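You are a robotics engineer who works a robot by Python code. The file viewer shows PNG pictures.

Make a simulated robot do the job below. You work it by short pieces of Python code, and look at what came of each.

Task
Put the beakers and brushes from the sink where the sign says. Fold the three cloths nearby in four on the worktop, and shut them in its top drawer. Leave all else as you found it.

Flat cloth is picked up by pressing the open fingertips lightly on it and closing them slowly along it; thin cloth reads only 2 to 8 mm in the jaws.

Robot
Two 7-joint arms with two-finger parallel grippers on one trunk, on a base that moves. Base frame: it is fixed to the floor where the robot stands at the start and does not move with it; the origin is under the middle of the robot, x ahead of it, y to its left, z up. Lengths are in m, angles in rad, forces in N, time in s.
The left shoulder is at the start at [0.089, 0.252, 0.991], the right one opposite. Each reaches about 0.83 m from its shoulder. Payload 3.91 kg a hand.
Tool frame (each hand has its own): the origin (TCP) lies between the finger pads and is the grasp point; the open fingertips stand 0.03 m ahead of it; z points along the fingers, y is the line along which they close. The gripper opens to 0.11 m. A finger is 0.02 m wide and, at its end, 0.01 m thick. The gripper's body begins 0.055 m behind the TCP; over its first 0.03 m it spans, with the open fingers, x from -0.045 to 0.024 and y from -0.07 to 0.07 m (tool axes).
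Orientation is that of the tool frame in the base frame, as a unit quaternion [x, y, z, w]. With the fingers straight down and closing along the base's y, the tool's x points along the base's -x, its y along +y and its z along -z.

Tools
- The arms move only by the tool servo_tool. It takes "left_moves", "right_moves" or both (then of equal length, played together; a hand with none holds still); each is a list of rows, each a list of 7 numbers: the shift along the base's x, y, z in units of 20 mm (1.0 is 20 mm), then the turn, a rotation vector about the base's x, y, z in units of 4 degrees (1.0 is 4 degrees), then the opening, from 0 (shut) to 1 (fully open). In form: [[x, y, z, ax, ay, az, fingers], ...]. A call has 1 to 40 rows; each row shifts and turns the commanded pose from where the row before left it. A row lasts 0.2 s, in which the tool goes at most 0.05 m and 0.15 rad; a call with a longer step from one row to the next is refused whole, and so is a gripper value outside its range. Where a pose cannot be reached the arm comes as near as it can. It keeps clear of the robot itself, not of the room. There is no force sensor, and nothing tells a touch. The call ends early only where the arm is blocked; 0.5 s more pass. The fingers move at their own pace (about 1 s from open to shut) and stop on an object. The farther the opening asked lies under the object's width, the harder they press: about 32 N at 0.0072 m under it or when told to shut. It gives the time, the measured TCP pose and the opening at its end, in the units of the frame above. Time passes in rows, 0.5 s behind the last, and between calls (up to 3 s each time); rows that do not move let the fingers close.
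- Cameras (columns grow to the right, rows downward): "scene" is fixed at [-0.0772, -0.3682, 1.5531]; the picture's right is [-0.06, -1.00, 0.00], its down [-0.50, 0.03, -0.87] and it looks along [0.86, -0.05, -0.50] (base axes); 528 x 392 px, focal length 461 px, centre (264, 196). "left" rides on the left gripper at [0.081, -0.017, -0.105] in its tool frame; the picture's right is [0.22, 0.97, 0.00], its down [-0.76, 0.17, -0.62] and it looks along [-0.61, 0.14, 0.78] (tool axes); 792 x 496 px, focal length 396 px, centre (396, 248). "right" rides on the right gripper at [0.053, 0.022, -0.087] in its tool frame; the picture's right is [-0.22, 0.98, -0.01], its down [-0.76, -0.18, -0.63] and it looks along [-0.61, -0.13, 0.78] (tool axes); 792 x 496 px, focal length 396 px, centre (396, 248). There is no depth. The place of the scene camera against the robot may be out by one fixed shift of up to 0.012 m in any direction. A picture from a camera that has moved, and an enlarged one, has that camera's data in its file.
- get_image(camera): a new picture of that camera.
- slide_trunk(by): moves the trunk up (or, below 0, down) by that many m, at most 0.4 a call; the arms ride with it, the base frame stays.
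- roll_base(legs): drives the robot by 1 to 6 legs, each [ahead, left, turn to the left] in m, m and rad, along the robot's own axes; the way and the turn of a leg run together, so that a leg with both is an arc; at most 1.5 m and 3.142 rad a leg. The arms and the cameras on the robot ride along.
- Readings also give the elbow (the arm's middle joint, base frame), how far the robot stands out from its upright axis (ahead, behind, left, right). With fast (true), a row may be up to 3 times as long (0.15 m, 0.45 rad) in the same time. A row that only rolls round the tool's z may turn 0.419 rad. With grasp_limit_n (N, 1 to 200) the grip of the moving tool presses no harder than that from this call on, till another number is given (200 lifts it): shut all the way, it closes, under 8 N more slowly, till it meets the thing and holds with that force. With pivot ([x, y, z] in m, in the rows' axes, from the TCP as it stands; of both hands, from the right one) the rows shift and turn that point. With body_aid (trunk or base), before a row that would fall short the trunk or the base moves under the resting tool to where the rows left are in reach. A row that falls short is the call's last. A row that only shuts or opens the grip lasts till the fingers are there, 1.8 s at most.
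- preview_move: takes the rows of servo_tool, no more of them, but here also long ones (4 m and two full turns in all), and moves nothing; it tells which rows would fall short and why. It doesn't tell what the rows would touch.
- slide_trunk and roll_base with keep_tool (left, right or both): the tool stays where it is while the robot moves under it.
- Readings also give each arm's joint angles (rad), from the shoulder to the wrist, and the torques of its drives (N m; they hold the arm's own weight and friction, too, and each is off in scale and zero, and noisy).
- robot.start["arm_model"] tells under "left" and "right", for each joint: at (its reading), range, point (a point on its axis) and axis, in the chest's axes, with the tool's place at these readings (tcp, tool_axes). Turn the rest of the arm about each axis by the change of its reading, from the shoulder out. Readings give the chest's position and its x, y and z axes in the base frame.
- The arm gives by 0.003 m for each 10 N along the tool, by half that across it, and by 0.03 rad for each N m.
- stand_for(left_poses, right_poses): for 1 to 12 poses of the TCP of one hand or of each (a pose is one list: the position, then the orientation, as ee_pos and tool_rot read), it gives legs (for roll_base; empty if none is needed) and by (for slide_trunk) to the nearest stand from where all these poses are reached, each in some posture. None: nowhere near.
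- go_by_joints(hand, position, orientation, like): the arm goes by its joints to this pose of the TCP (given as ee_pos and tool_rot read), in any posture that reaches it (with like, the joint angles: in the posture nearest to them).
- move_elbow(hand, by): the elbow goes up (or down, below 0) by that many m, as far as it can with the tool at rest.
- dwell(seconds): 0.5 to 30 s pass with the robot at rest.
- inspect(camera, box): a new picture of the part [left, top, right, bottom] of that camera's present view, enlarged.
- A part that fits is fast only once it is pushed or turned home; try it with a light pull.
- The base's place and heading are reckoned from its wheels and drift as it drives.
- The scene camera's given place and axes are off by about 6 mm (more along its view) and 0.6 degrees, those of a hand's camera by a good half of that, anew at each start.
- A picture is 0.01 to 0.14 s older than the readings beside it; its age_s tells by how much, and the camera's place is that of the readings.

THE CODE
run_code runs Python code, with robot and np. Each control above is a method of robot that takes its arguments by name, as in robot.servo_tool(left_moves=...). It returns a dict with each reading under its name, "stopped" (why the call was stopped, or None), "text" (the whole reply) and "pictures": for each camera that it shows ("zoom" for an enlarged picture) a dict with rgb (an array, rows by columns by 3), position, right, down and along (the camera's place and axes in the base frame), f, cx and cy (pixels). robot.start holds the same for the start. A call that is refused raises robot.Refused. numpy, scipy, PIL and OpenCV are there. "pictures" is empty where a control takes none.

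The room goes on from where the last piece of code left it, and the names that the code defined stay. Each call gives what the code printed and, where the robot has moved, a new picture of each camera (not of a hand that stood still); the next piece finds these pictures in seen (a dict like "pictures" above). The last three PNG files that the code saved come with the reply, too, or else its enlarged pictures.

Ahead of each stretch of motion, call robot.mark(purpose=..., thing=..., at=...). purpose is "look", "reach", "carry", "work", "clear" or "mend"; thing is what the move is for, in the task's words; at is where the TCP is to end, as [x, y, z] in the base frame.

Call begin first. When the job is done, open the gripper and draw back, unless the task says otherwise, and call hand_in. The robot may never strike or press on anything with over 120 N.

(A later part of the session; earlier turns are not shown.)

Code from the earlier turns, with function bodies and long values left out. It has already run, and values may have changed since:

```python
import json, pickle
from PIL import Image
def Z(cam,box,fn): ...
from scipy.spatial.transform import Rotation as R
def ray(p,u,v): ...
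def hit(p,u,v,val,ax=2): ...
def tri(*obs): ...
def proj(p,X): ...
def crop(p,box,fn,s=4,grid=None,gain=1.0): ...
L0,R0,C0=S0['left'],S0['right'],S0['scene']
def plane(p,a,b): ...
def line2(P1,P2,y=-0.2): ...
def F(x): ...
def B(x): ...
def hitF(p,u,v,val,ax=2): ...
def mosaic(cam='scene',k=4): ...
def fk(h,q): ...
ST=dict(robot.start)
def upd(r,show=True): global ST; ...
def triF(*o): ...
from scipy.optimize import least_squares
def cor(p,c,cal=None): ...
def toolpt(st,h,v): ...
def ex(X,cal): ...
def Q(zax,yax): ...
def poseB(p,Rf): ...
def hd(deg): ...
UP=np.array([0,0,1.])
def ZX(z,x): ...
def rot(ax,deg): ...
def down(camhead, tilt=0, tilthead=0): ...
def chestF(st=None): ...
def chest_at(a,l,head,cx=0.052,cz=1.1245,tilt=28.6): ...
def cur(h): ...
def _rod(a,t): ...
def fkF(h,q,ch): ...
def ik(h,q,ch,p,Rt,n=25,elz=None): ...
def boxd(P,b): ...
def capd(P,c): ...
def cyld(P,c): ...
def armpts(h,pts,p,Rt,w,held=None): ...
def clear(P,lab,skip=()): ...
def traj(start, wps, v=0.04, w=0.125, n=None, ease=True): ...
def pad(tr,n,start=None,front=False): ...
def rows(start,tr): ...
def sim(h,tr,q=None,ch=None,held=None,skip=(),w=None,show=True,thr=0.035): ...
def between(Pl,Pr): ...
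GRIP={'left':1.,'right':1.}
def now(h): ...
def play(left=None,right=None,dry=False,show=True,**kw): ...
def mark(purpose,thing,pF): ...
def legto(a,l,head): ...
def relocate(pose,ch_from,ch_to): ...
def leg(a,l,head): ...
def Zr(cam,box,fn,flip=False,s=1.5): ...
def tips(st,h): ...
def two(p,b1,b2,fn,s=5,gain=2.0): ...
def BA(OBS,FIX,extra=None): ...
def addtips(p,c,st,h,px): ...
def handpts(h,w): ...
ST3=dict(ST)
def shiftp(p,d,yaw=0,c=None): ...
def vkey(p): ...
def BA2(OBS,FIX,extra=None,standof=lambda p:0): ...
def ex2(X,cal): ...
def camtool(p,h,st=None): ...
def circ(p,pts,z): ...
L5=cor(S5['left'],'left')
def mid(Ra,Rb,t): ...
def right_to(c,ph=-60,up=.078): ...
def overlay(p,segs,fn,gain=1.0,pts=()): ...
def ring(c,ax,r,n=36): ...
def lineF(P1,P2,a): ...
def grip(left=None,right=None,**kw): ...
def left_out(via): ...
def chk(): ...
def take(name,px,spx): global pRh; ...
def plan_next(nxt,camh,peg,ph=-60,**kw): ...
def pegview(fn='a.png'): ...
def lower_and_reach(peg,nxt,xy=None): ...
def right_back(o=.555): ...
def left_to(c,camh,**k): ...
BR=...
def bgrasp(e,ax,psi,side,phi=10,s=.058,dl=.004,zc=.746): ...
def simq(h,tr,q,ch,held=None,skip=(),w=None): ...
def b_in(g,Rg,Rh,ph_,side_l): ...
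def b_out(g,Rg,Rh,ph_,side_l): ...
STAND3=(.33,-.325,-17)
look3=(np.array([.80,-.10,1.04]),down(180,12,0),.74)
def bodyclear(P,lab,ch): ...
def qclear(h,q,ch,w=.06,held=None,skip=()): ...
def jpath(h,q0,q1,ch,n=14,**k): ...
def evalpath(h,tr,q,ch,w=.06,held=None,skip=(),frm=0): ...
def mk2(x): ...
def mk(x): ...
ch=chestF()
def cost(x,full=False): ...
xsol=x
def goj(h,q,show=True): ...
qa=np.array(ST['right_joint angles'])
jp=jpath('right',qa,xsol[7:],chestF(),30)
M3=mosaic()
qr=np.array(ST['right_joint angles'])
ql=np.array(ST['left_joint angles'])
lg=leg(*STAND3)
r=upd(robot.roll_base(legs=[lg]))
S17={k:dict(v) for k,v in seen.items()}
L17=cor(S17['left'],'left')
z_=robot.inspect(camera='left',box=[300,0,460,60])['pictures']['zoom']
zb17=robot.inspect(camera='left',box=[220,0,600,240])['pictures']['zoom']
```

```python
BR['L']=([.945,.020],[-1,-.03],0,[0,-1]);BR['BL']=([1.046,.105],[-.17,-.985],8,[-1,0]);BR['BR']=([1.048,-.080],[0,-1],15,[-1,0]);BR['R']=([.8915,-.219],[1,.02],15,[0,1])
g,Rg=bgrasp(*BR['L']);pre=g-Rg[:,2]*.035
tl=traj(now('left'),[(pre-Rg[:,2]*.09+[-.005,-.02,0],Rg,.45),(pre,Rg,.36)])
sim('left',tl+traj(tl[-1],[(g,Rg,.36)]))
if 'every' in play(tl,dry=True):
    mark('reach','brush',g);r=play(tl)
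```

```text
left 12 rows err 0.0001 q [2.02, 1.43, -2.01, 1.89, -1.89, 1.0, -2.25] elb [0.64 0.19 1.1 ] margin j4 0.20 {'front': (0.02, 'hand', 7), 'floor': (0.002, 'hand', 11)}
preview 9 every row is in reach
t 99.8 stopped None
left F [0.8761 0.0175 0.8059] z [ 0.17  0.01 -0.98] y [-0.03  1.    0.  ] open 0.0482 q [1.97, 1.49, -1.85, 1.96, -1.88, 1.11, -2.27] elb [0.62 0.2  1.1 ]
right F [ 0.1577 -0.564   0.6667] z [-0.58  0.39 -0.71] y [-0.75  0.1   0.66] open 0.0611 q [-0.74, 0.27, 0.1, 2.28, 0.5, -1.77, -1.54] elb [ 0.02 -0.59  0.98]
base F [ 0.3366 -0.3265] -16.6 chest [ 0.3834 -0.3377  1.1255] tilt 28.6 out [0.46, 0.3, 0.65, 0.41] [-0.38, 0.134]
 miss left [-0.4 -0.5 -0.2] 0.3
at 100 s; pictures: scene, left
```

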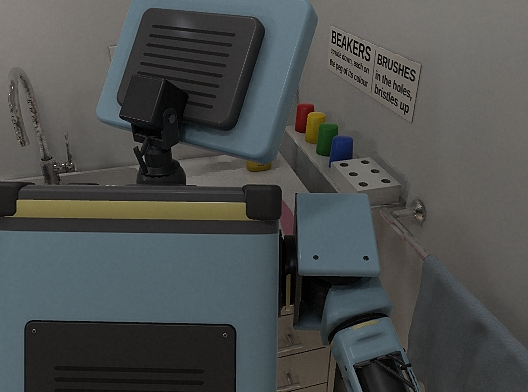

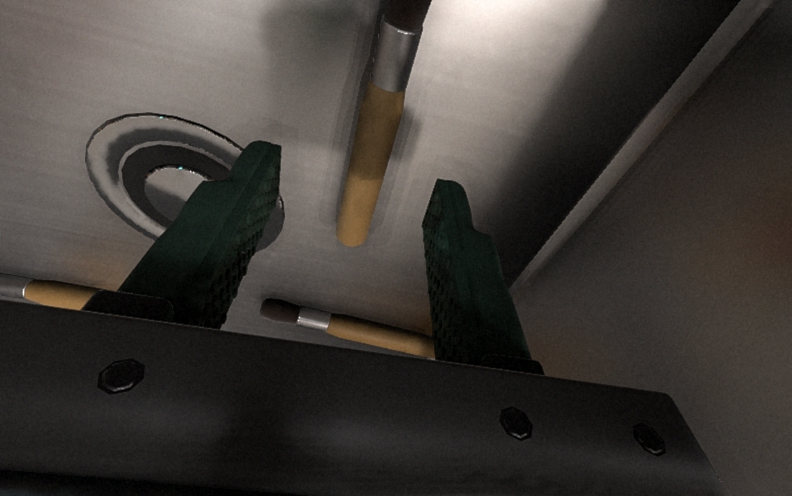

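```python
S18={k:dict(v) for k,v in seen.items()};L18=cor(S18['left'],'left')
zb=robot.inspect(camera='left',box=[240,0,520,270])['pictures']['zoom'];crop(zb,(250,0,560,496),'a.png',2,20,1.6)
print({k:zb[k] for k in('f','cx','cy')},camtool(zb,'left'),[proj(L18,X).round(1).tolist() for X in tips(ST,'left')])
```

```text
{'f': 727.0, 'cx': 425.4, 'cy': 455.6} (array([ 0.0687, -0.0039, -0.0951]), array([-0.607,  0.148,  0.781])) [[286.3, 145.9], [283.3, 198.3], [431.0, 174.8], [416.2, 222.3]]
at 100 s; pictures: a.png
```

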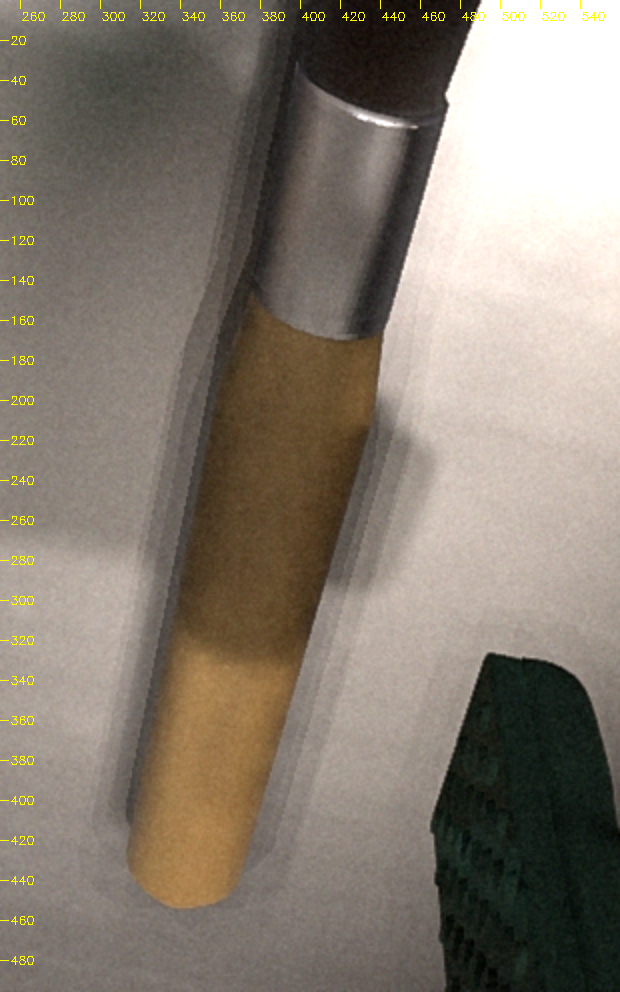

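```python
def pairfit(p,a,b,z):
    o,d1=ray(p,*a);_,d2=ray(p,*b);d=d1+d2;d/=np.linalg.norm(d);t=(z-o[2])/d[2];return F(o+d*t),t*np.linalg.norm(d1-d2)
ZB=cor(zb,'left')
for z in(.740,.744,.748,.752):
    o=[pairfit(ZB,a,b,z) for a,b in(((398,29),(474,50)),((376,143),(441,165)),((358,192),(435,217)),((313,428),(369,441)))]
    o5=[pairfit(L5,a,b,z) for a,b in(((437,6),(435,46)),((381,2),(381,43)),((148,-4),(150,38)))]
    print(z,[x[0][:2].tolist() for x in o],'dia',[round(x[1],4) for x in o],'len',round(np.linalg.norm(o[0][0]-o[3][0]),4),round(np.linalg.norm(o[0][0]-o[1][0]),4),'| L5',[round(x[1],4) for x in o5],round(np.linalg.norm(o5[0][0]-o5[2][0]),4),round(np.linalg.norm(o5[0][0]-o5[1][0]),4))
Z17=cor(zb17,'left')
print('tri joint',triF((ZB,408.5,154),(Z17,1233/2,276/2)),'tri ferrule',triF((ZB,436,39.5),(Z17,1275/2,189/2)),'tri end',triF((ZB,341,434.5),(Z17,1103/2,571/2)))
```

```text
0.74 [[0.8389, 0.0224], [0.8607, 0.0224], [0.8721, 0.0225], [0.9461, 0.0227]] dia [np.float64(0.014), np.float64(0.0136), np.float64(0.017), np.float64(0.0164)] len 0.1072 0.0218 | L5 [np.float64(0.0131), np.float64(0.0133), np.float64(0.0137)] 0.1062 0.0207
0.744 [[0.8375, 0.0221], [0.8587, 0.0221], [0.8698, 0.0222], [0.9418, 0.0224]] dia [np.float64(0.0136), np.float64(0.0133), np.float64(0.0165), np.float64(0.0159)] len 0.1043 0.0212 | L5 [np.float64(0.0128), np.float64(0.013), np.float64(0.0134)] 0.1037 0.0202
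0.748 [[0.8362, 0.0218], [0.8568, 0.0218], [0.8675, 0.0219], [0.9375, 0.022]] dia [np.float64(0.0132), np.float64(0.0129), np.float64(0.0161), np.float64(0.0154)] len 0.1013 0.0206 | L5 [np.float64(0.0125), np.float64(0.0127), np.float64(0.0131)] 0.1012 0.0197
0.752 [[0.8349, 0.0215], [0.8549, 0.0215], [0.8653, 0.0216], [0.9331, 0.0217]] dia [np.float64(0.0128), np.float64(0.0125), np.float64(0.0156), np.float64(0.015)] len 0.0982 0.02 | L5 [np.float64(0.0122), np.float64(0.0123), np.float64(0.0127)] 0.0986 0.0191
tri joint (array([0.8651, 0.0231, 0.7317]), [0.0004, 0.0004]) tri ferrule (array([0.8422, 0.0226, 0.7346]), [0.0015, 0.0015]) tri end (array([0.9448, 0.0221, 0.7407]), [0.0005, 0.0005])
at 100 s; pictures: none, as the robot has not moved
```

```python
g,Rg=bgrasp([.944,.0223],[-1,-.003],0,[0,-1],s=.057,dl=.005,zc=.745)
tl=traj(now('left'),[(g,Rg,.3)],v=.018);tl+=[(g,Rg,.3),(g,Rg,0)]
sim('left',tl,w=.033)
r=play(tl,grasp_limit_n=25);print(ST['left_joint torques'])
zb=robot.inspect(camera='left',box=[240,0,520,340])['pictures']['zoom'];crop(zb,(250,0,560,496),'a.png',2,20,1.8)
```

```text
left 6 rows err 0.0001 q [1.91, 1.44, -1.9, 1.88, -1.89, 1.0, -2.3] elb [0.63 0.19 1.1 ] margin j4 0.57 {'front': (0.023, 'hand', 0), 'lefttop': (0.034, 'fore', 3), 'floor': (0.0, 'hand', 3)}
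t 102.1 stopped None
left F [0.8833 0.0218 0.7705] z [ 0.17  0.   -0.99] y [-0.  1. -0.] open 0.0147 q [2.03, 1.44, -2.02, 1.87, -1.88, 0.99, -2.3] elb [0.63 0.19 1.1 ]
right F [ 0.1576 -0.564   0.6666] z [-0.58  0.39 -0.71] y [-0.75  0.1   0.66] open 0.0611 q [-0.74, 0.27, 0.1, 2.28, 0.51, -1.77, -1.54] elb [ 0.02 -0.59  0.98]
base F [ 0.3366 -0.3265] -16.6 chest [ 0.3833 -0.3381  1.1251] tilt 28.6 out [0.46, 0.3, 0.64, 0.41] [-0.38, 0.134]
 miss left [ 0.6 -0.3  0.9] 0.12
[8.88, -0.4, 6.12, 1.11, 0.21, -0.57, -0.37]
at 102 s; pictures: scene, left, a.png
```

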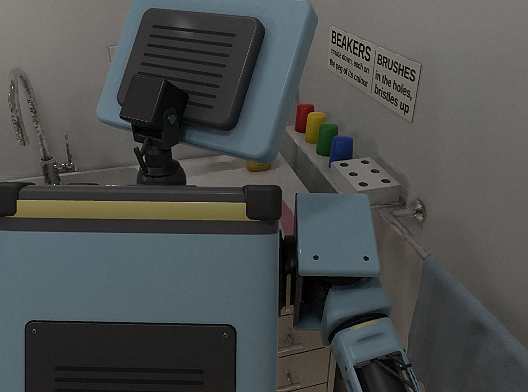

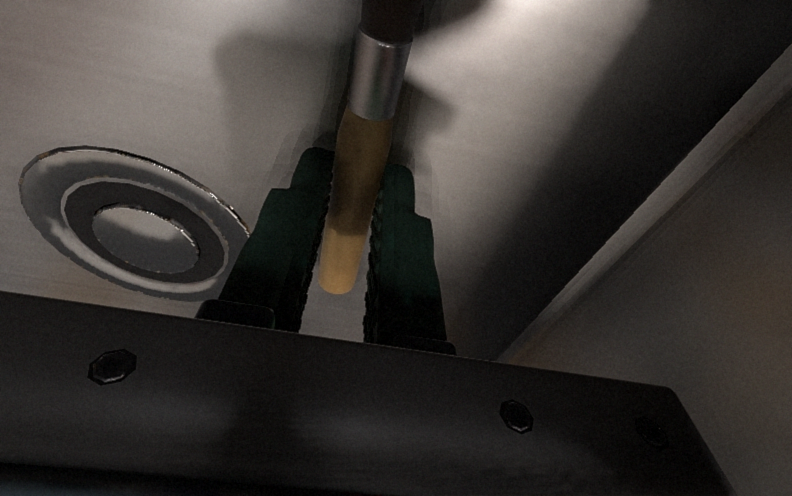

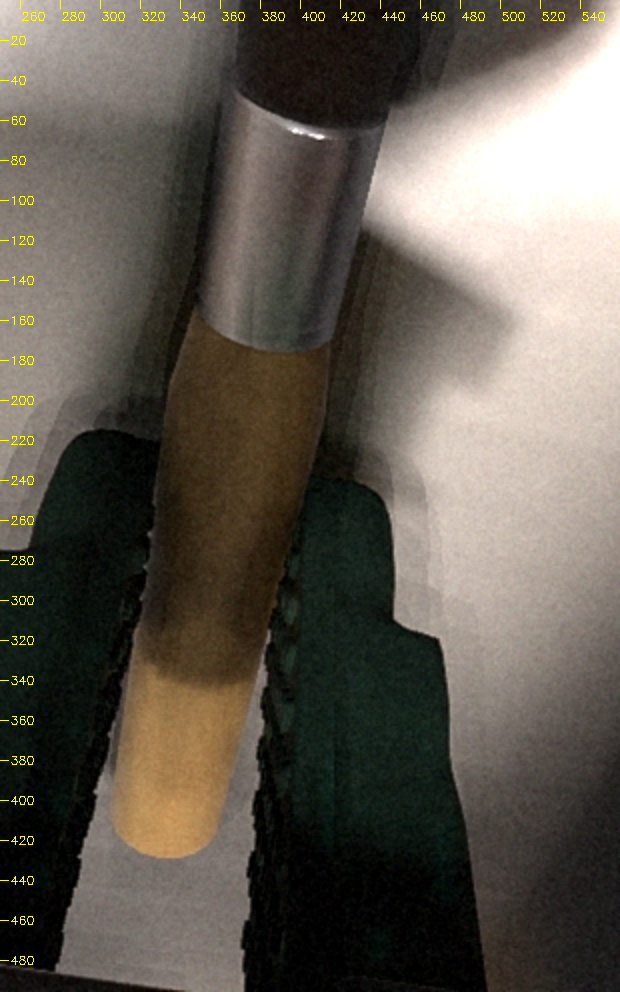

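```python
ZB=cor(zb,'left');pl,Rl,_=cur('left')
for z in(.742,.745,.748):
    o=[pairfit(ZB,a,b,z) for a,b in(((367,42),(444,58)),((348,150),(417,167)),((305,405),(358,415)))];print(z,[(Rl.T@(x[0]-pl)).round(4).tolist() for x in o],[round(x[1],4) for x in o],np.linalg.norm(o[0][0]-o[2][0]))
HOLE={'Bf':[.671,-.795],'Bm':[.625,-.795],'Bn':[.579,-.795],'Ff':[.671,-.746],'Fm':[.625,-.746],'Fn':[.579,-.746]};ZH=1.109
def brush_model(phi=10,s=.057,dl=.005):
    a=np.array([np.cos(np.radians(phi)),0,-np.sin(np.radians(phi))]);e=np.array([0,0,.03-dl])-a*s
    return e,a,np.array([np.r_[e+a*t,.008] for t in(.008,.03,.09,.123)])
eT,aT,heldB=brush_model()
def hole_pose(endpos,hh,eT,aT):
    R0_=down(hh,80,hh);v=R0_@aT;Rc=R.from_rotvec(np.cross(v,UP)/max(1e-9,np.linalg.norm(np.cross(v,UP)))*np.arccos(np.clip(v@UP,-1,1))).as_matrix()@R0_
    return np.array(endpos)-Rc@eT,Rc
def carry_path(via0,pp_,Rh):
    p0,Rg,_=now('left')
    return [(p0-Rg[:,2]*.03,Rg,0)]+[(np.array(v),mid(Rg,Rh,t),0) for v,t in via0]+[(pp_-Rh[:,2]*.07+UP*.005,Rh,0),(pp_,Rh,0)]
ph_,Rh=hole_pose([.675,-.772,ZH+.03],-97,eT,aT)
tl=traj(now('left'),carry_path([((.85,-.06,.89),.03),((.80,-.22,1.0),.25),((.75,-.45,1.12),.62)],ph_,Rh))
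q,_=sim('left',tl,held=heldB,w=.016,skip=('floor',))
pi_,_=hole_pose([.671,-.795,ZH-.03],-97,eT,aT);sim('left',traj(tl[-1],[(pi_+UP*.05,Rh,0),(pi_,Rh,0)]),q=q,w=.03)
t_=play(tl,dry=True)
```

```text
0.742 [[0.0486, 0.0014, 0.0204], [0.0282, 0.001, 0.024], [-0.0561, 0.0, 0.0387]] [np.float64(0.0134), np.float64(0.0139), np.float64(0.0163)] 0.10630380990350258
0.745 [[0.0492, 0.0013, 0.0173], [0.0294, 0.0009, 0.0207], [-0.0525, -0.0001, 0.0351]] [np.float64(0.013), np.float64(0.0135), np.float64(0.0159)] 0.10320392434398991
0.748 [[0.0497, 0.0012, 0.0141], [0.0304, 0.0008, 0.0175], [-0.049, -0.0001, 0.0314]] [np.float64(0.0126), np.float64(0.0131), np.float64(0.0154)] 0.10020319356188201
left 26 rows err 0.0001 q [2.66, -0.16, -1.87, 1.41, -0.99, -0.06, 0.07] elb [ 0.71 -0.26  1.29] margin j1 0.20 {'front': (0.019, 'hand', 1), 'block': (0.029, 'hand', 25), 'peg_blue': (0.033, 'hand', 25)}
left 4 rows err 0.0000 q [2.6, -0.26, -1.98, 1.36, -0.97, -0.18, 0.05] elb [ 0.71 -0.29  1.26] margin j2 0.14 {'wallR': (0.027, 'hand', 1), 'block': (0.015, 'hand', 3), 'peg_blue': (0.013, 'hand', 2)}
preview 26 every row is in reach
at 102 s; pictures: scene
```

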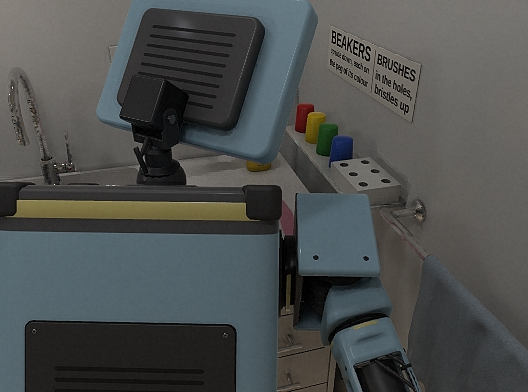

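```python
def variants(start,q,mkpath,opts,held=None,w=.016,h='left',skip=('floor',),ch_=None):
    out=[]
    for o_ in opts:
        tr_=traj(start,mkpath(*o_));e=evalpath(h,tr_,q,ch_ or chestF(),w=w,held=held,skip=skip,frm=1)
        el=fkF(h,e['q'],ch_ or chestF())[2][3];out.append((o_,e,tr_))
        print(o_,len(tr_),'q',e['q'].round(2).tolist(),'elz %.2f'%el[2],'d %.3f'%e['d'],e['wl'],'mg %.2f min|q6| %.2f jump %.2f err %.3f'%(e['mg'],np.abs(e['qs'][:,5]).min(),e['jump'],e['err']))
    return out
def mkp(hh,t1,t2,z2,a2):
    ph_,Rh=hole_pose([.675,-.772,ZH+.03],hh,eT,aT)
    return carry_path([((.86,-.05,.89),.03),((a2,-.22,z2),t1),((a2-.05,-.48,z2+.09),t2)],ph_,Rh)
_=variants(now('left'),ST['left_joint angles'],mkp,[(hh,t1,t2,z2,a2) for hh in(-97,-80) for t1,t2 in((.25,.62),(.55,.9),(.1,.35)) for z2,a2 in((1.0,.80),(1.03,.88))],held=heldB)
```

```text
(-97, 0.25, 0.62, 1.0, 0.8) 27 q [2.66, -0.16, -1.88, 1.41, -1.05, -0.07, 0.14] elz 1.29 d 0.021 ('front', 'hand', 1) mg 0.19 min|q6| 0.02 jump 0.22 err 0.000
(-97, 0.25, 0.62, 1.03, 0.88) 27 q [2.64, -0.15, -1.85, 1.41, -0.84, -0.05, -0.09] elz 1.28 d 0.017 ('tap1', 'fore', 8) mg 0.23 min|q6| 0.03 jump 0.22 err 0.000
(-97, 0.55, 0.9, 1.0, 0.8) 29 q [2.63, -0.15, -1.83, 1.41, -0.55, -0.04, -0.4] elz 1.28 d 0.022 ('front', 'hand', 1) mg 0.25 min|q6| 0.03 jump 0.14 err 0.000
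(-97, 0.55, 0.9, 1.03, 0.88) 30 q [2.62, -0.15, -1.83, 1.41, -0.43, -0.04, -0.53] elz 1.28 d -0.027 ('tap1', 'hand', 11) mg 0.25 min|q6| 0.02 jump 0.14 err 0.000
(-97, 0.1, 0.35, 1.0, 0.8) 31 q [2.71, -0.18, -1.93, 1.41, -1.22, -0.12, 0.37] elz 1.30 d 0.022 ('front', 'hand', 1) mg 0.13 min|q6| 0.12 jump 0.34 err 0.000
(-97, 0.1, 0.35, 1.03, 0.88) 31 q [2.68, -0.17, -1.9, 1.41, -1.14, -0.09, 0.26] elz 1.29 d 0.020 ('front', 'hand', 1) mg 0.17 min|q6| 0.09 jump 0.27 err 0.000
(-80, 0.25, 0.62, 1.0, 0.8) 27 q [2.31, -0.18, -1.43, 1.53, -2.5, 0.69, 1.18] elz 1.20 d 0.022 ('front', 'hand', 1) mg 0.22 min|q6| 0.43 jump 0.39 err 0.000
(-80, 0.25, 0.62, 1.03, 0.88) 28 q [2.37, -0.17, -1.49, 1.53, -2.5, 0.65, 1.26] elz 1.21 d 0.020 ('front', 'hand', 1) mg 0.23 min|q6| 0.21 jump 0.68 err 0.000
(-80, 0.55, 0.9, 1.0, 0.8) 30 q [2.21, -0.2, -1.34, 1.53, -2.5, 0.75, 1.06] elz 1.17 d 0.022 ('front', 'hand', 1) mg 0.20 min|q6| 0.17 jump 0.69 err 0.000
(-80, 0.55, 0.9, 1.03, 0.88) 31 q [2.84, -0.24, -1.93, 1.53, 0.32, -0.39, -0.94] elz 1.33 d -0.012 ('tap1', 'hand', 12) mg 0.04 min|q6| 0.04 jump 0.33 err 0.000
(-80, 0.1, 0.35, 1.0, 0.8) 32 q [2.32, -0.18, -1.45, 1.53, -2.5, 0.68, 1.2] elz 1.20 d 0.022 ('front', 'hand', 1) mg 0.22 min|q6| 0.52 jump 0.31 err 0.000
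(-80, 0.1, 0.35, 1.03, 0.88) 32 q [2.38, -0.17, -1.5, 1.53, -2.5, 0.64, 1.28] elz 1.22 d 0.020 ('front', 'hand', 1) mg 0.23 min|q6| 0.37 jump 0.49 err 0.000
at 102 s; pictures: none, as the robot has not moved
```

```python
HH=-80
o_=variants(now('left'),ST['left_joint angles'],mkp,[(HH,.15,.47,1.0,.8)],held=heldB);tl=o_[0][2]
sim('left',tl,held=heldB,w=.016,skip=('floor',))
if 'every' in play(tl,dry=True):
    mark('carry','brush',hole_pose(HOLE['Bf']+[ZH-.03],HH,eT,aT)[0]);r=play(tl)
    zs=Zr('scene',[320,110,420,200],'c.png',False,2)
```

```text
(-80, 0.15, 0.47, 1.0, 0.8) 30 q [2.32, -0.18, -1.45, 1.53, -2.5, 0.68, 1.2] elz 1.20 d 0.021 ('front', 'hand', 1) mg 0.22 min|q6| 0.48 jump 0.33 err 0.000
left 30 rows err 0.0001 q [2.32, -0.18, -1.45, 1.53, -2.5, 0.68, 1.2] elb [ 0.75 -0.28  1.2 ] margin j2 0.22 {'front': (0.021, 'hand', 1), 'block': (0.029, 'hand', 29), 'peg_blue': (0.033, 'hand', 29)}
preview 30 every row is in reach
t 108.7 stopped None
left F [ 0.6701 -0.7476  1.2001] z [ 0.17 -0.97 -0.18] y [-0.98 -0.18 -0.  ] open 0.0147 q [2.3, -0.18, -1.42, 1.53, -2.5, 0.7, 1.17] elb [ 0.75 -0.28  1.19]
right F [ 0.1578 -0.564   0.6668] z [-0.58  0.39 -0.71] y [-0.75  0.1   0.66] open 0.0611 q [-0.74, 0.27, 0.1, 2.28, 0.51, -1.77, -1.54] elb [ 0.02 -0.59  0.98]
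base F [ 0.3366 -0.3264] -16.6 chest [ 0.3839 -0.3382  1.124 ] tilt 28.7 out [0.46, 0.3, 0.32, 0.41] [-0.38, 0.134]
 miss left [-0.6  0.2 -0.2] 0.23
at 109 s; pictures: scene, left, c.png
```

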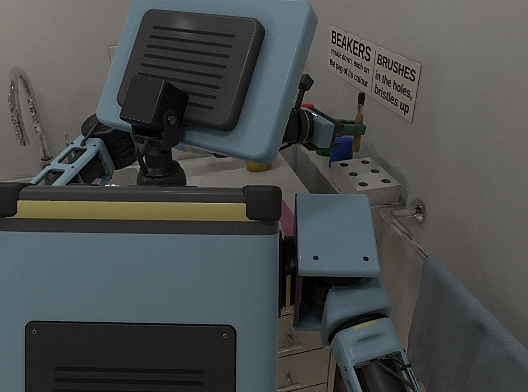

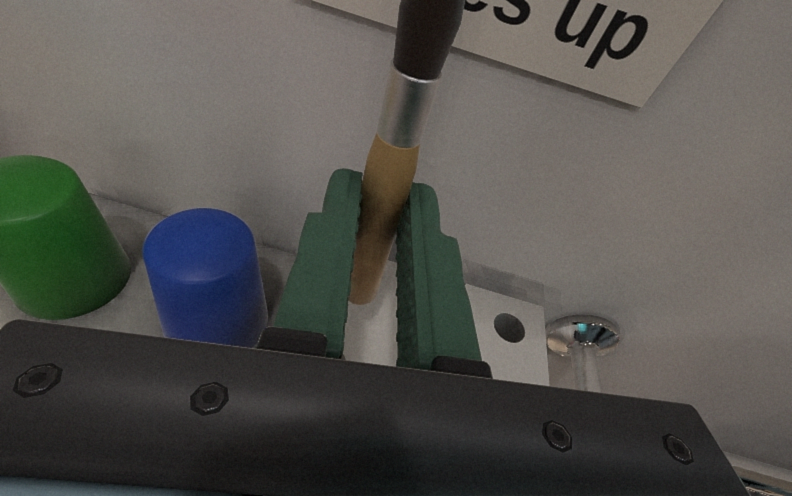

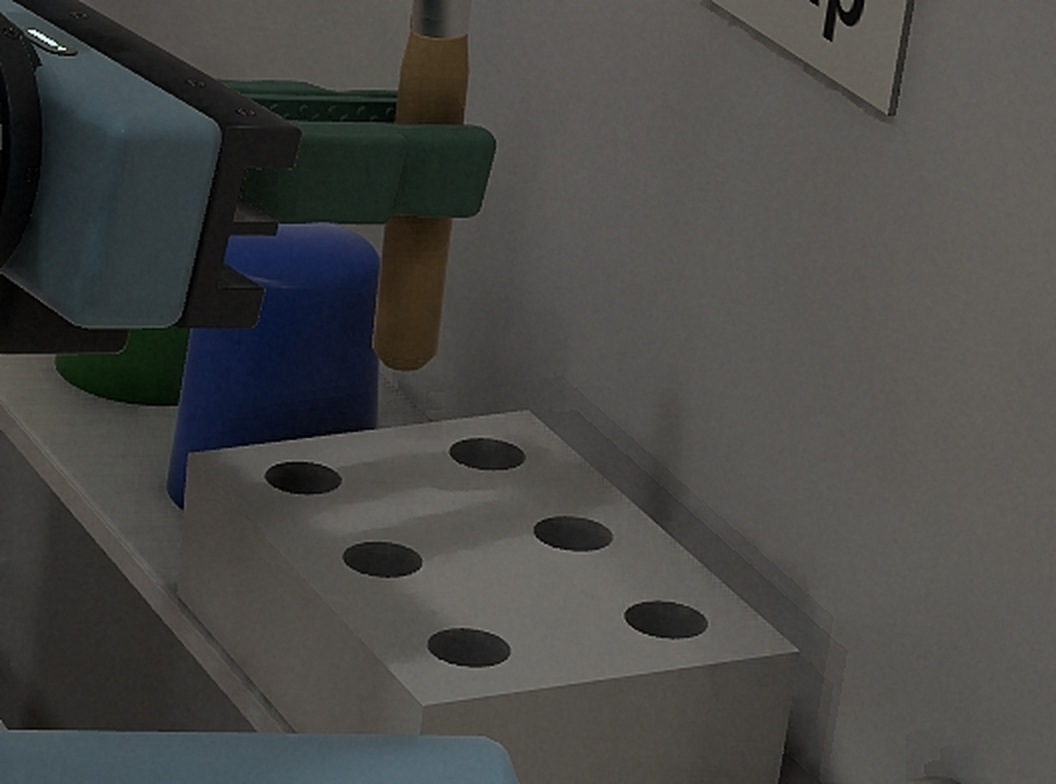

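```python
S19={k:dict(v) for k,v in seen.items()};L19=cor(S19['left'],'left');ZS=cor(zs,'scene')
zb=robot.inspect(camera='left',box=[300,50,580,400])['pictures']['zoom'];crop(zb,(180,0,620,496),'a.png',2,20,1.5)
HPX={'Bf':(487,454),'Bm':(573,533.5),'Bn':(666,620),'Ff':(303,478),'Fm':(383,559),'Fn':(469,648)}
HS_={n:hitF(ZS,u/2,v/2,ZH) for n,(u,v) in HPX.items()};print(HS_)
print('corner',hitF(ZS,798/2,651/2,ZH),hitF(ZS,528/2,410/2,ZH),'hole dia',np.linalg.norm(hitF(ZS,449/2,454/2,ZH)-hitF(ZS,526/2,454/2,ZH)))
pl,Rl,_=cur('left')
for t in(.003,.087):print(t,2*proj(ZS,B(pl+Rl@(eT+aT*t))),proj(cor(zb,'left'),B(pl+Rl@(eT+aT*t))))
print('Bn in hand cam',[hitF(L19,509,328,z) for z in(1.10,1.109)],proj(cor(zb,'left'),B(HS_['Bn'])))
```

```text
{'Bf': array([ 0.6706, -0.7989,  1.109 ]), 'Bm': array([ 0.6245, -0.7991,  1.109 ]), 'Bn': array([ 0.5781, -0.7991,  1.109 ]), 'Ff': array([ 0.6706, -0.7487,  1.109 ]), 'Fm': array([ 0.6246, -0.749 ,  1.109 ]), 'Fn': array([ 0.5782, -0.749 ,  1.109 ])}
corner [ 0.5562 -0.8209  1.109 ] [ 0.6914 -0.8207  1.109 ] hole dia 0.019340372281835785
0.003 [393.23494964 341.37381814] [281.57888004 347.24763398]
0.087 [427.31278909  16.28694454] [337.69937032 123.20853371]
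Bn in hand cam [array([ 0.5855, -0.8076,  1.1   ]), array([ 0.5894, -0.8011,  1.109 ])] [520.86948876 406.28144543]
at 109 s; pictures: a.png
```

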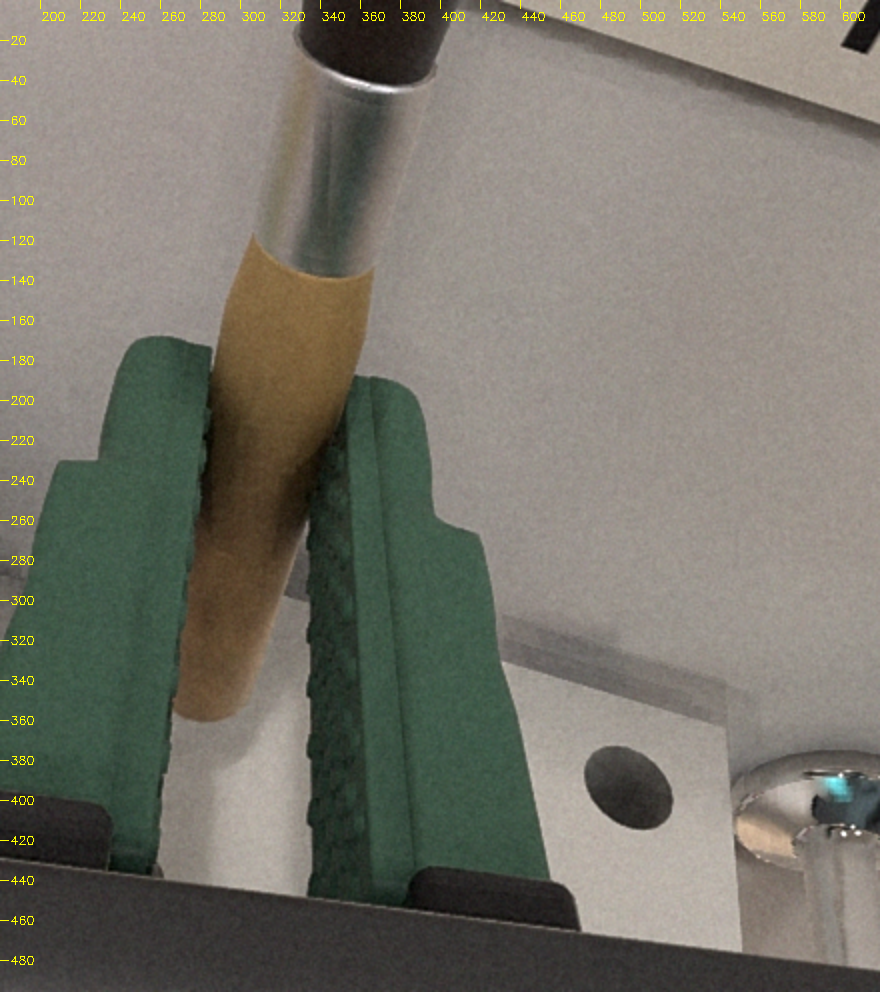

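```python
def solve_off(scene_obs,hand_obs,ZS,ZH_):
    def res(d):
        o=[]
        for X,px in scene_obs:o+=list((proj(ZS,B(X-d))-px)/ZS['f']*.95/.0007)
        for X,px in hand_obs:o+=list((proj(ZH_,B(X+d))-px)/ZH_['f']*.2/.001)
        return np.r_[o,d/.02]
    o=least_squares(res,np.zeros(3));return o.x,o.fun.round(1)
CB=np.array([.5562,-.8209,ZH])
d,f_=solve_off([(pl+Rl@(eT+aT*.003),np.array([405.5,350])/2),(pl+Rl@(eT+aT*.087),np.array([439,30])/2)],[(HS_['Bn'],[494,393.5]),(CB,[542,364])],ZS,cor(zb,'left'))
print(d,f_);print('Ff edge pred',proj(cor(zb,'left'),B(HS_['Ff']+d)),[proj(cor(zb,'left'),B(HS_['Ff']+d+hd(t)*.0096)).round(0).tolist() for t in(-90,-120,-150,180)])
print('end now',pl+Rl@eT,'target',HS_['Bf']+d)
```

```text
[ 0.01099997 -0.00245267 -0.00143481] [-0.6  1.7 -0.1 -1.1 -0.3  0.5  0.   0.8  0.5 -0.1 -0.1]
Ff edge pred [231.67203213 444.95348025] [[240.0, 420.0], [253.0, 427.0], [259.0, 439.0], [259.0, 453.0]]
end now [ 0.67447454 -0.77165128  1.13868466] target [ 0.68159997 -0.80135267  1.10756519]
at 109 s; pictures: none, as the robot has not moved
```

```python
OFF=d.copy()
def end_to(X,Rh,v=.012,via=(),o=0):
    return traj(now('left'),[(np.array(x)-Rh@eT,Rh,o) for x in list(via)+[X]],v=v)
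Rh=hole_pose([0,0,0],HH,eT,aT)[1];X=HS_['Bf']+OFF
tl=end_to(X+UP*.005,Rh,via=[X+UP*.018+[0,.004,0]]);r=play(tl)
def holeview():
    global zs,zb
    zs=Zr('scene',[335,130,405,190],'c.png',False,2);ZS=cor(zs,'scene');pl,Rl,_=cur('left')
    zb=robot.inspect(camera='left',box=[300,200,520,400])['pictures']['zoom']
    segs=sum([ring(HS_[n]+OFF,UP,.0096) for n in HS_],[])+ring(pl+Rl@(eT+aT*.003),Rl@aT,.008)
    overlay(cor(zb,'left'),segs,'a.png',1.5)
    segs=sum([ring(HS_[n],UP,.0096) for n in HS_],[])+ring(pl+Rl@(eT+aT*.003)-OFF,Rl@aT,.008)
    overlay(ZS,segs,'c.png',1.8);print('end rel. holes',{n:((pl+Rl@eT-OFF-HS_[n])*1000).round(1).tolist() for n in HS_ if np.linalg.norm((pl+Rl@eT-OFF-HS_[n])[:2])<.035})
holeview()
```

```text
t 109.5 stopped None
left F [ 0.6744 -0.758   1.1976] z [ 0.17 -0.97 -0.18] y [-0.98 -0.18 -0.  ] open 0.0147 q [2.29, -0.21, -1.42, 1.47, -2.49, 0.68, 1.14] elb [ 0.74 -0.29  1.19]
right F [ 0.1578 -0.564   0.6667] z [-0.58  0.39 -0.71] y [-0.75  0.1   0.66] open 0.0611 q [-0.74, 0.27, 0.1, 2.28, 0.51, -1.77, -1.54] elb [ 0.02 -0.59  0.98]
base F [ 0.3366 -0.3265] -16.6 chest [ 0.3839 -0.3383  1.124 ] tilt 28.7 out [0.47, 0.3, 0.32, 0.41] [-0.38, 0.134]
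 miss left [-2.9 19.1 23.7] 0.22
end rel. holes {'Bf': [-2.8, 19.2, 28.7], 'Ff': [-2.8, -31.0, 28.7]}
at 109 s; pictures: scene, left, a.png, c.png
```

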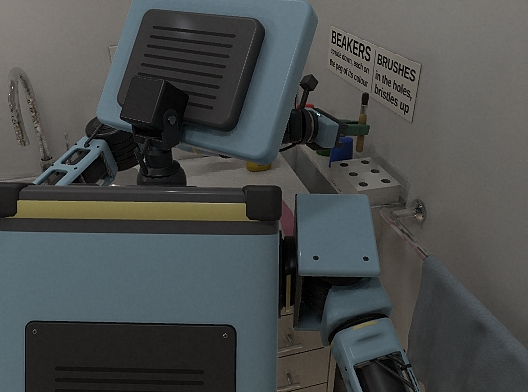

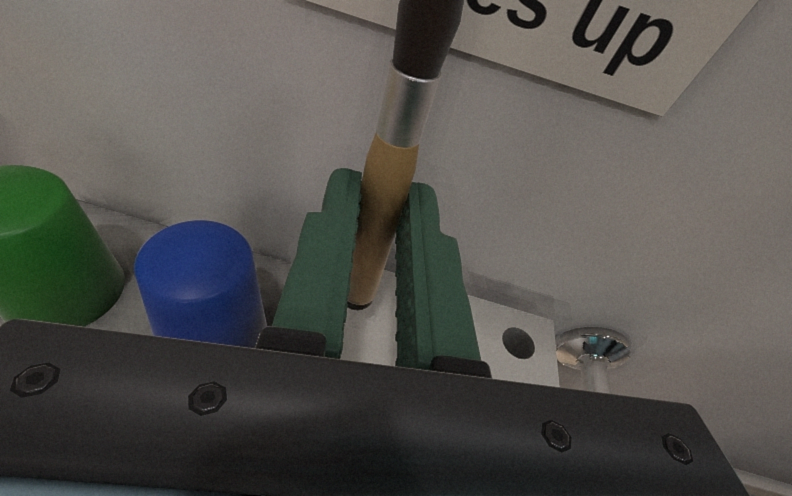

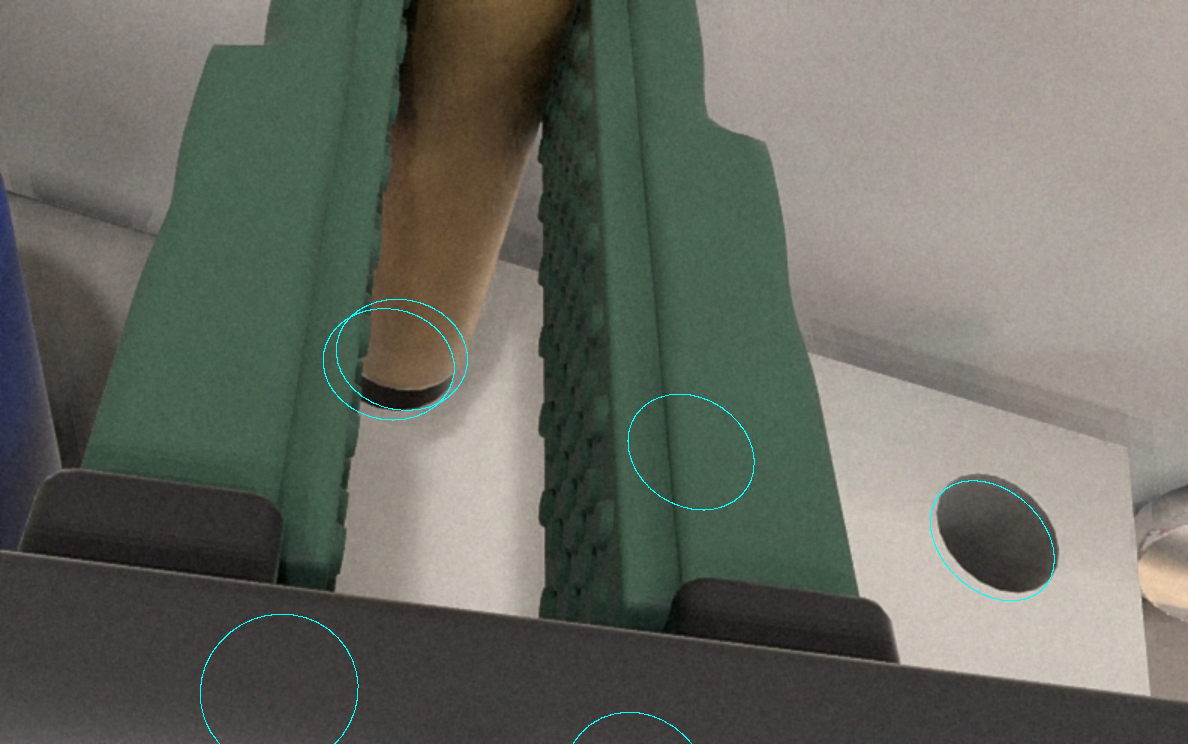

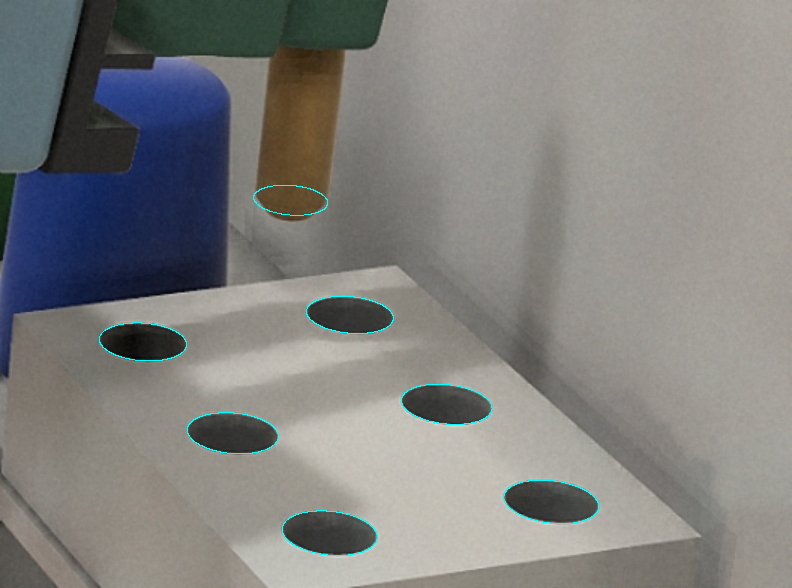

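```python
print(r['text'])
tl=end_to(X+UP*.005,Rh);play(tl,dry=True)
tl=end_to(X-UP*.03,Rh,via=[X+UP*.005]);play(tl,dry=True)
for n in HS_:
    for hh in(-80,-95):
        Rt=hole_pose([0,0,0],hh,eT,aT)[1];print(n,hh,end=' ');play(end_to(HS_[n]+OFF-UP*.03,Rt,via=[HS_[n]+OFF+UP*.02],v=.03),dry=True)
```

```text
t: 109.5
left_ee_pos: [0.8194, -0.5984, 1.1976]
left_tool_rot: [0.637, -0.427, 0.534, 0.357]
left_opening: 0.0147
left_joint angles: [2.293, -0.209, -1.424, 1.473, -2.489, 0.675, 1.143]
left_joint torques: [15.96, 2.33, 8.21, -1.18, -0.39, -0.79, -0.36]
left_elbow: [0.786, -0.1221, 1.189]
left hand out of reach, approached as far as the arm can: row 2 (row 2: the arm would meet the robot's body; short by 0.004 m and 0.0 rad)
right_ee_pos: [0.2734, -0.5179, 0.6667]
right_tool_rot: [-0.642, 0.667, 0.344, -0.156]
right_opening: 0.0611
right_joint angles: [-0.737, 0.274, 0.098, 2.281, 0.506, -1.768, -1.543]
right_joint torques: [-10.14, 0.9, 1.31, 5.82, 0.15, -0.61, 0.01]
right_elbow: [0.1461, -0.571, 0.981]
left joints allow a turn about the tool's z of: [0.0, -0.698]
trunk travel left (down, up): [-0.38, 0.134]
robot x, y, heading: [0.398, -0.248, -0.077]
stands out: [0.47, 0.3, 0.32, 0.41]
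chest position: [0.4467, -0.2495, 1.124]
chest axes: [[0.8746, -0.0694, -0.4798], [0.0791, 0.9969, 0.0], [0.4783, -0.0379, 0.8774]]
preview 4 left hand would fall short: row 1, 2, 3, 4 (row 1: the arm would meet the robot's body; short by 0.006 m and 0.0 rad; the last pose is in reach with the trunk moved by 0.05 m; with body_aid the robot looks for a place from which the rows are in reach)
preview 7 left hand would fall short: row 1, 2, 3 (row 1: the arm would meet the robot's body; short by 0.006 m and 0.0 rad; the last pose is in reach with the trunk moved by 0.05 m; with body_aid the robot looks for a place from which the rows are in reach)
Bf -80 preview 4 left hand would fall short: row 1 (row 1: the arm would meet the robot's body; short by 0.015 m and 0.0 rad; the last pose is in reach with the trunk moved by 0.05 m; with body_aid the robot looks for a place from which the rows are in reach)
Bf -95 preview 6 every row is in reach
Bm -80 preview 5 left hand would fall short: row 1, 2 (row 1: the arm would meet the robot's body; short by 0.015 m and 0.0 rad; the last pose is in reach with the trunk moved by 0.1 m; with body_aid the robot looks for a place from which the rows are in reach)
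Bm -95 preview 6 left hand would fall short: row 1, 2, 3 (row 1: the arm would meet the robot's body; short by 0.007 m and 0.035 rad; another posture of the arm reaches the last pose; with body_aid the robot looks for a place from which the rows are in reach)
Bn -80 preview 7 left hand would fall short: row 1, 2, 3, 4 (row 1: the arm would meet the robot's body; short by 0.014 m and 0.0 rad; no clear posture reaches the last pose from here; it does with the base -0.071 m ahead and -0.071 to the left; it does with the tool turned by [-0.367, -0.087, -0.367] rad about the base axes; with body_aid the robot looks for a place from which the rows are in reach)
Bn -95 preview 6 left hand would fall short: row 1, 2, 3 (row 1: the arm would meet the robot's body; short by 0.015 m and 0.052 rad; the last pose is in reach with the trunk moved by 0.1 m; with body_aid the robot looks for a place from which the rows are in reach)
Ff -80 preview 5 every row is in reach
Ff -95 preview 6 every row is in reach
Fm -80 preview 5 every row is in reach
Fm -95 preview 6 every row is in reach
Fn -80 preview 7 left hand would fall short: row 2, 3, 4 (row 2: the arm would meet the robot's body; short by 0.004 m and 0.0 rad; the last pose is in reach with the trunk moved by 0.05 m; with body_aid the robot looks for a place from which the rows are in reach)
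Fn -95 preview 7 every row is in reach
at 109 s; pictures: scene
```

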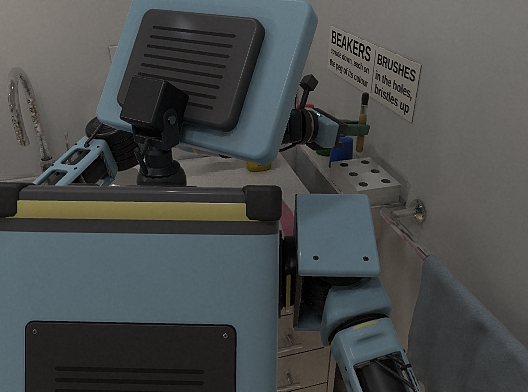

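```python
def to_chest(p,st):
    c=np.array(st['chest position']);Rc=np.array(st['chest axes']).T;q=dict(p);q['position']=Rc.T@(p['position']-c)
    for k_ in('right','down','along'):q[k_]=Rc.T@p[k_]
    return q
sc=cor(C0,'scene')
print('head lower right',tri((to_chest(sc,ST),271,162),(to_chest(sc,ST3),126,158)))
q=np.array(ST['left_joint angles']);x,Rx,pts,_=fkF('left',q,chestF());c_=chestF();print(((pts-c_[0])@c_[1]).round(3))
HEAD=[.0,.10,-.15,.15,.17,.40]
def chest_h(dz,a=.3366,l=-.3265,head=-16.6): return chest_at(a,l,head,cx=.052-.177*dz,cz=1.1245+.935*dz,tilt=28.6-58*dz)
def headclear(h,q,ch,w=.016):
    x,Rx,pts,_=fkF(h,q,ch);P,lab=armpts(h,pts,x,Rx,w);Pc=(P[:,:3]-ch[0])@ch[1];d=boxd(Pc,HEAD)-P[:,3];return round(float(d.min()),3),lab[d.argmin()]
print(headclear('left',q,c_))
for dz in(.05,.08,.11):
    ch_=chest_h(dz);q1,e,pts=ik('left',q,ch_,*cur('left')[:2],n=40);o=[]
    for n in('Bf','Bm','Bn','Fn'):
        q2,e,pts=ik('left',q1,ch_,HS_[n]+OFF+UP*.025-Rh@eT,Rh,n=40);o.append((n,headclear('left',q2,ch_),round(q2[1],2),round(q2[5],2)))
    print(dz,o)
    for nme in('BL','BR','R'):
        g,Rg=bgrasp(*BR[nme]);w_=g-Rg[:,2]*.19;print('  ',nme,round(np.linalg.norm(w_-fkF('left',q,ch_)[2][1]),3),end='')
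    print()
```

```text
head lower right (array([-0.0204, -0.1545,  0.1612]), [0.0003, 0.0003])
[[ 0.02   0.182  0.   ]
 [ 0.02   0.252  0.   ]
 [ 0.093  0.231  0.065]
 [ 0.257  0.154  0.214]
 [ 0.262  0.054  0.237]
 [ 0.225 -0.152  0.245]
 [ 0.251 -0.2    0.249]]
(0.027, 'upper')
0.05 [('Bf', (0.047, 'upper'), np.float64(-0.25), np.float64(0.61)), ('Bm', (0.045, 'upper'), np.float64(-0.3), np.float64(0.73)), ('Bn', (0.042, 'upper'), np.float64(-0.37), np.float64(0.85)), ('Fn', (0.036, 'hand'), np.float64(-0.24), np.float64(0.95))]
   BL 0.584   BR 0.571   R 0.563
0.08 [('Bf', (0.062, 'upper'), np.float64(-0.25), np.float64(0.59)), ('Bm', (0.06, 'upper'), np.float64(-0.3), np.float64(0.72)), ('Bn', (0.059, 'upper'), np.float64(-0.36), np.float64(0.83)), ('Fn', (0.066, 'hand'), np.float64(-0.24), np.float64(0.94))]
   BL 0.599   BR 0.587   R 0.579
0.11 [('Bf', (0.076, 'upper'), np.float64(-0.25), np.float64(0.57)), ('Bm', (0.092, 'upper'), np.float64(-0.3), np.float64(0.73)), ('Bn', (0.056, 'upper'), np.float64(-0.36), np.float64(0.78)), ('Fn', (0.077, 'upper'), np.float64(-0.23), np.float64(0.9))]
   BL 0.614   BR 0.604   R 0.596
at 109 s; pictures: none, as the robot has not moved
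```

```python
def play(left=None,right=None,dry=False,show=True,**kw):
    a={};n=max(len(left or []),len(right or []))
    for h,tr in(('left',left),('right',right)):
        if tr:a[h+'_moves']=rows(now(h),pad(tr,n))
    if dry:
        t=robot.preview_move(**{k:v[:40] for k,v in a.items()})['text'];print('preview',n,t);return t
    for i in range(0,n,40):
        r=upd(robot.servo_tool(**{k:v[i:i+40] for k,v in a.items()},**kw),show and i+40>=n)
        for h,tr in(('left',left),('right',right)):
            if tr:GRIP[h]=pad(tr,n)[min(i+39,n-1)][2]
        odd=[l for l in r['text'].split('\n') if 'reach' in l or 'short' in l or 'block' in l]
        if r['stopped'] or odd:print('STOPPED',r['stopped'],odd);r['stopped']=r['stopped'] or 'short';break
    for h,tr in(('left',left),('right',right)):
        if tr and show:print(' miss',h,((cur(h)[0]-tr[-1][0])*1000).round(1),round(np.degrees(R.from_matrix(cur(h)[1]@tr[-1][1].T).magnitude()),2))
    return r
print(qclear('right',np.array(ST['right_joint angles']),chest_h(.08))[:4])
r=upd(robot.slide_trunk(by=.08,keep_tool='left'))
for n in('Bf','Bm','Bn','Fn'):
    print(n,end=' ');play(end_to(HS_[n]+OFF-UP*.03,Rh,via=[HS_[n]+OFF+UP*.025],v=.03),dry=True)
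holeview()
```

```text
(np.float64(0.05198080591761961), 'towel', 'fore', 0.0675404266742271)
t 111.1 stopped the arm was blocked; the commanded pose is now the measured one
left F [ 0.6733 -0.758   1.1951] z [ 0.17 -0.97 -0.17] y [-0.98 -0.18  0.  ] open 0.0147 q [2.04, -0.2, -1.5, 1.48, -2.69, 0.62, 1.22] elb [ 0.74 -0.28  1.21]
right F [ 0.1618 -0.5631  0.7255] z [-0.57  0.39 -0.72] y [-0.75  0.1   0.65] open 0.0611 q [-0.77, 0.67, -0.14, 2.27, 0.71, -1.57, -1.18] elb [ 0.03 -0.71  1.05]
base F [ 0.3365 -0.3265] -16.6 chest [ 0.366  -0.3329  1.1875] tilt 22.2 out [0.47, 0.28, 0.32, 0.54] [-0.44, 0.074]
Bf preview 4 every row is in reach
Bm preview 5 left hand would fall short: row 2 (row 2: the arm would meet the robot's body; short by 0.012 m and 0.0 rad; the last pose is in reach with the trunk moved by 0.05 m; with body_aid the robot looks for a place from which the rows are in reach)
Bn preview 7 left hand would fall short: row 3, 4 (row 3: the arm would meet the robot's body; short by 0.025 m and 0.0 rad; no clear posture reaches the last pose from here; it does with the base -0.071 m ahead and -0.071 to the left; it does with the tool turned by [-0.367, -0.087, -0.367] rad about the base axes; with body_aid the robot looks for a place from which the rows are in reach)
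Fn preview 7 left hand would fall short: row 6, 7 (row 6: joint 5 at its end (1 is at the shoulder); short by 0.019 m and 0.0 rad; another posture of the arm reaches the last pose; with body_aid the robot looks for a place from which the rows are in reach)
end rel. holes {'Bf': [-4.0, 18.9, 26.3], 'Ff': [-4.0, -31.3, 26.3]}
at 111 s; pictures: scene, right, a.png, c.png
```

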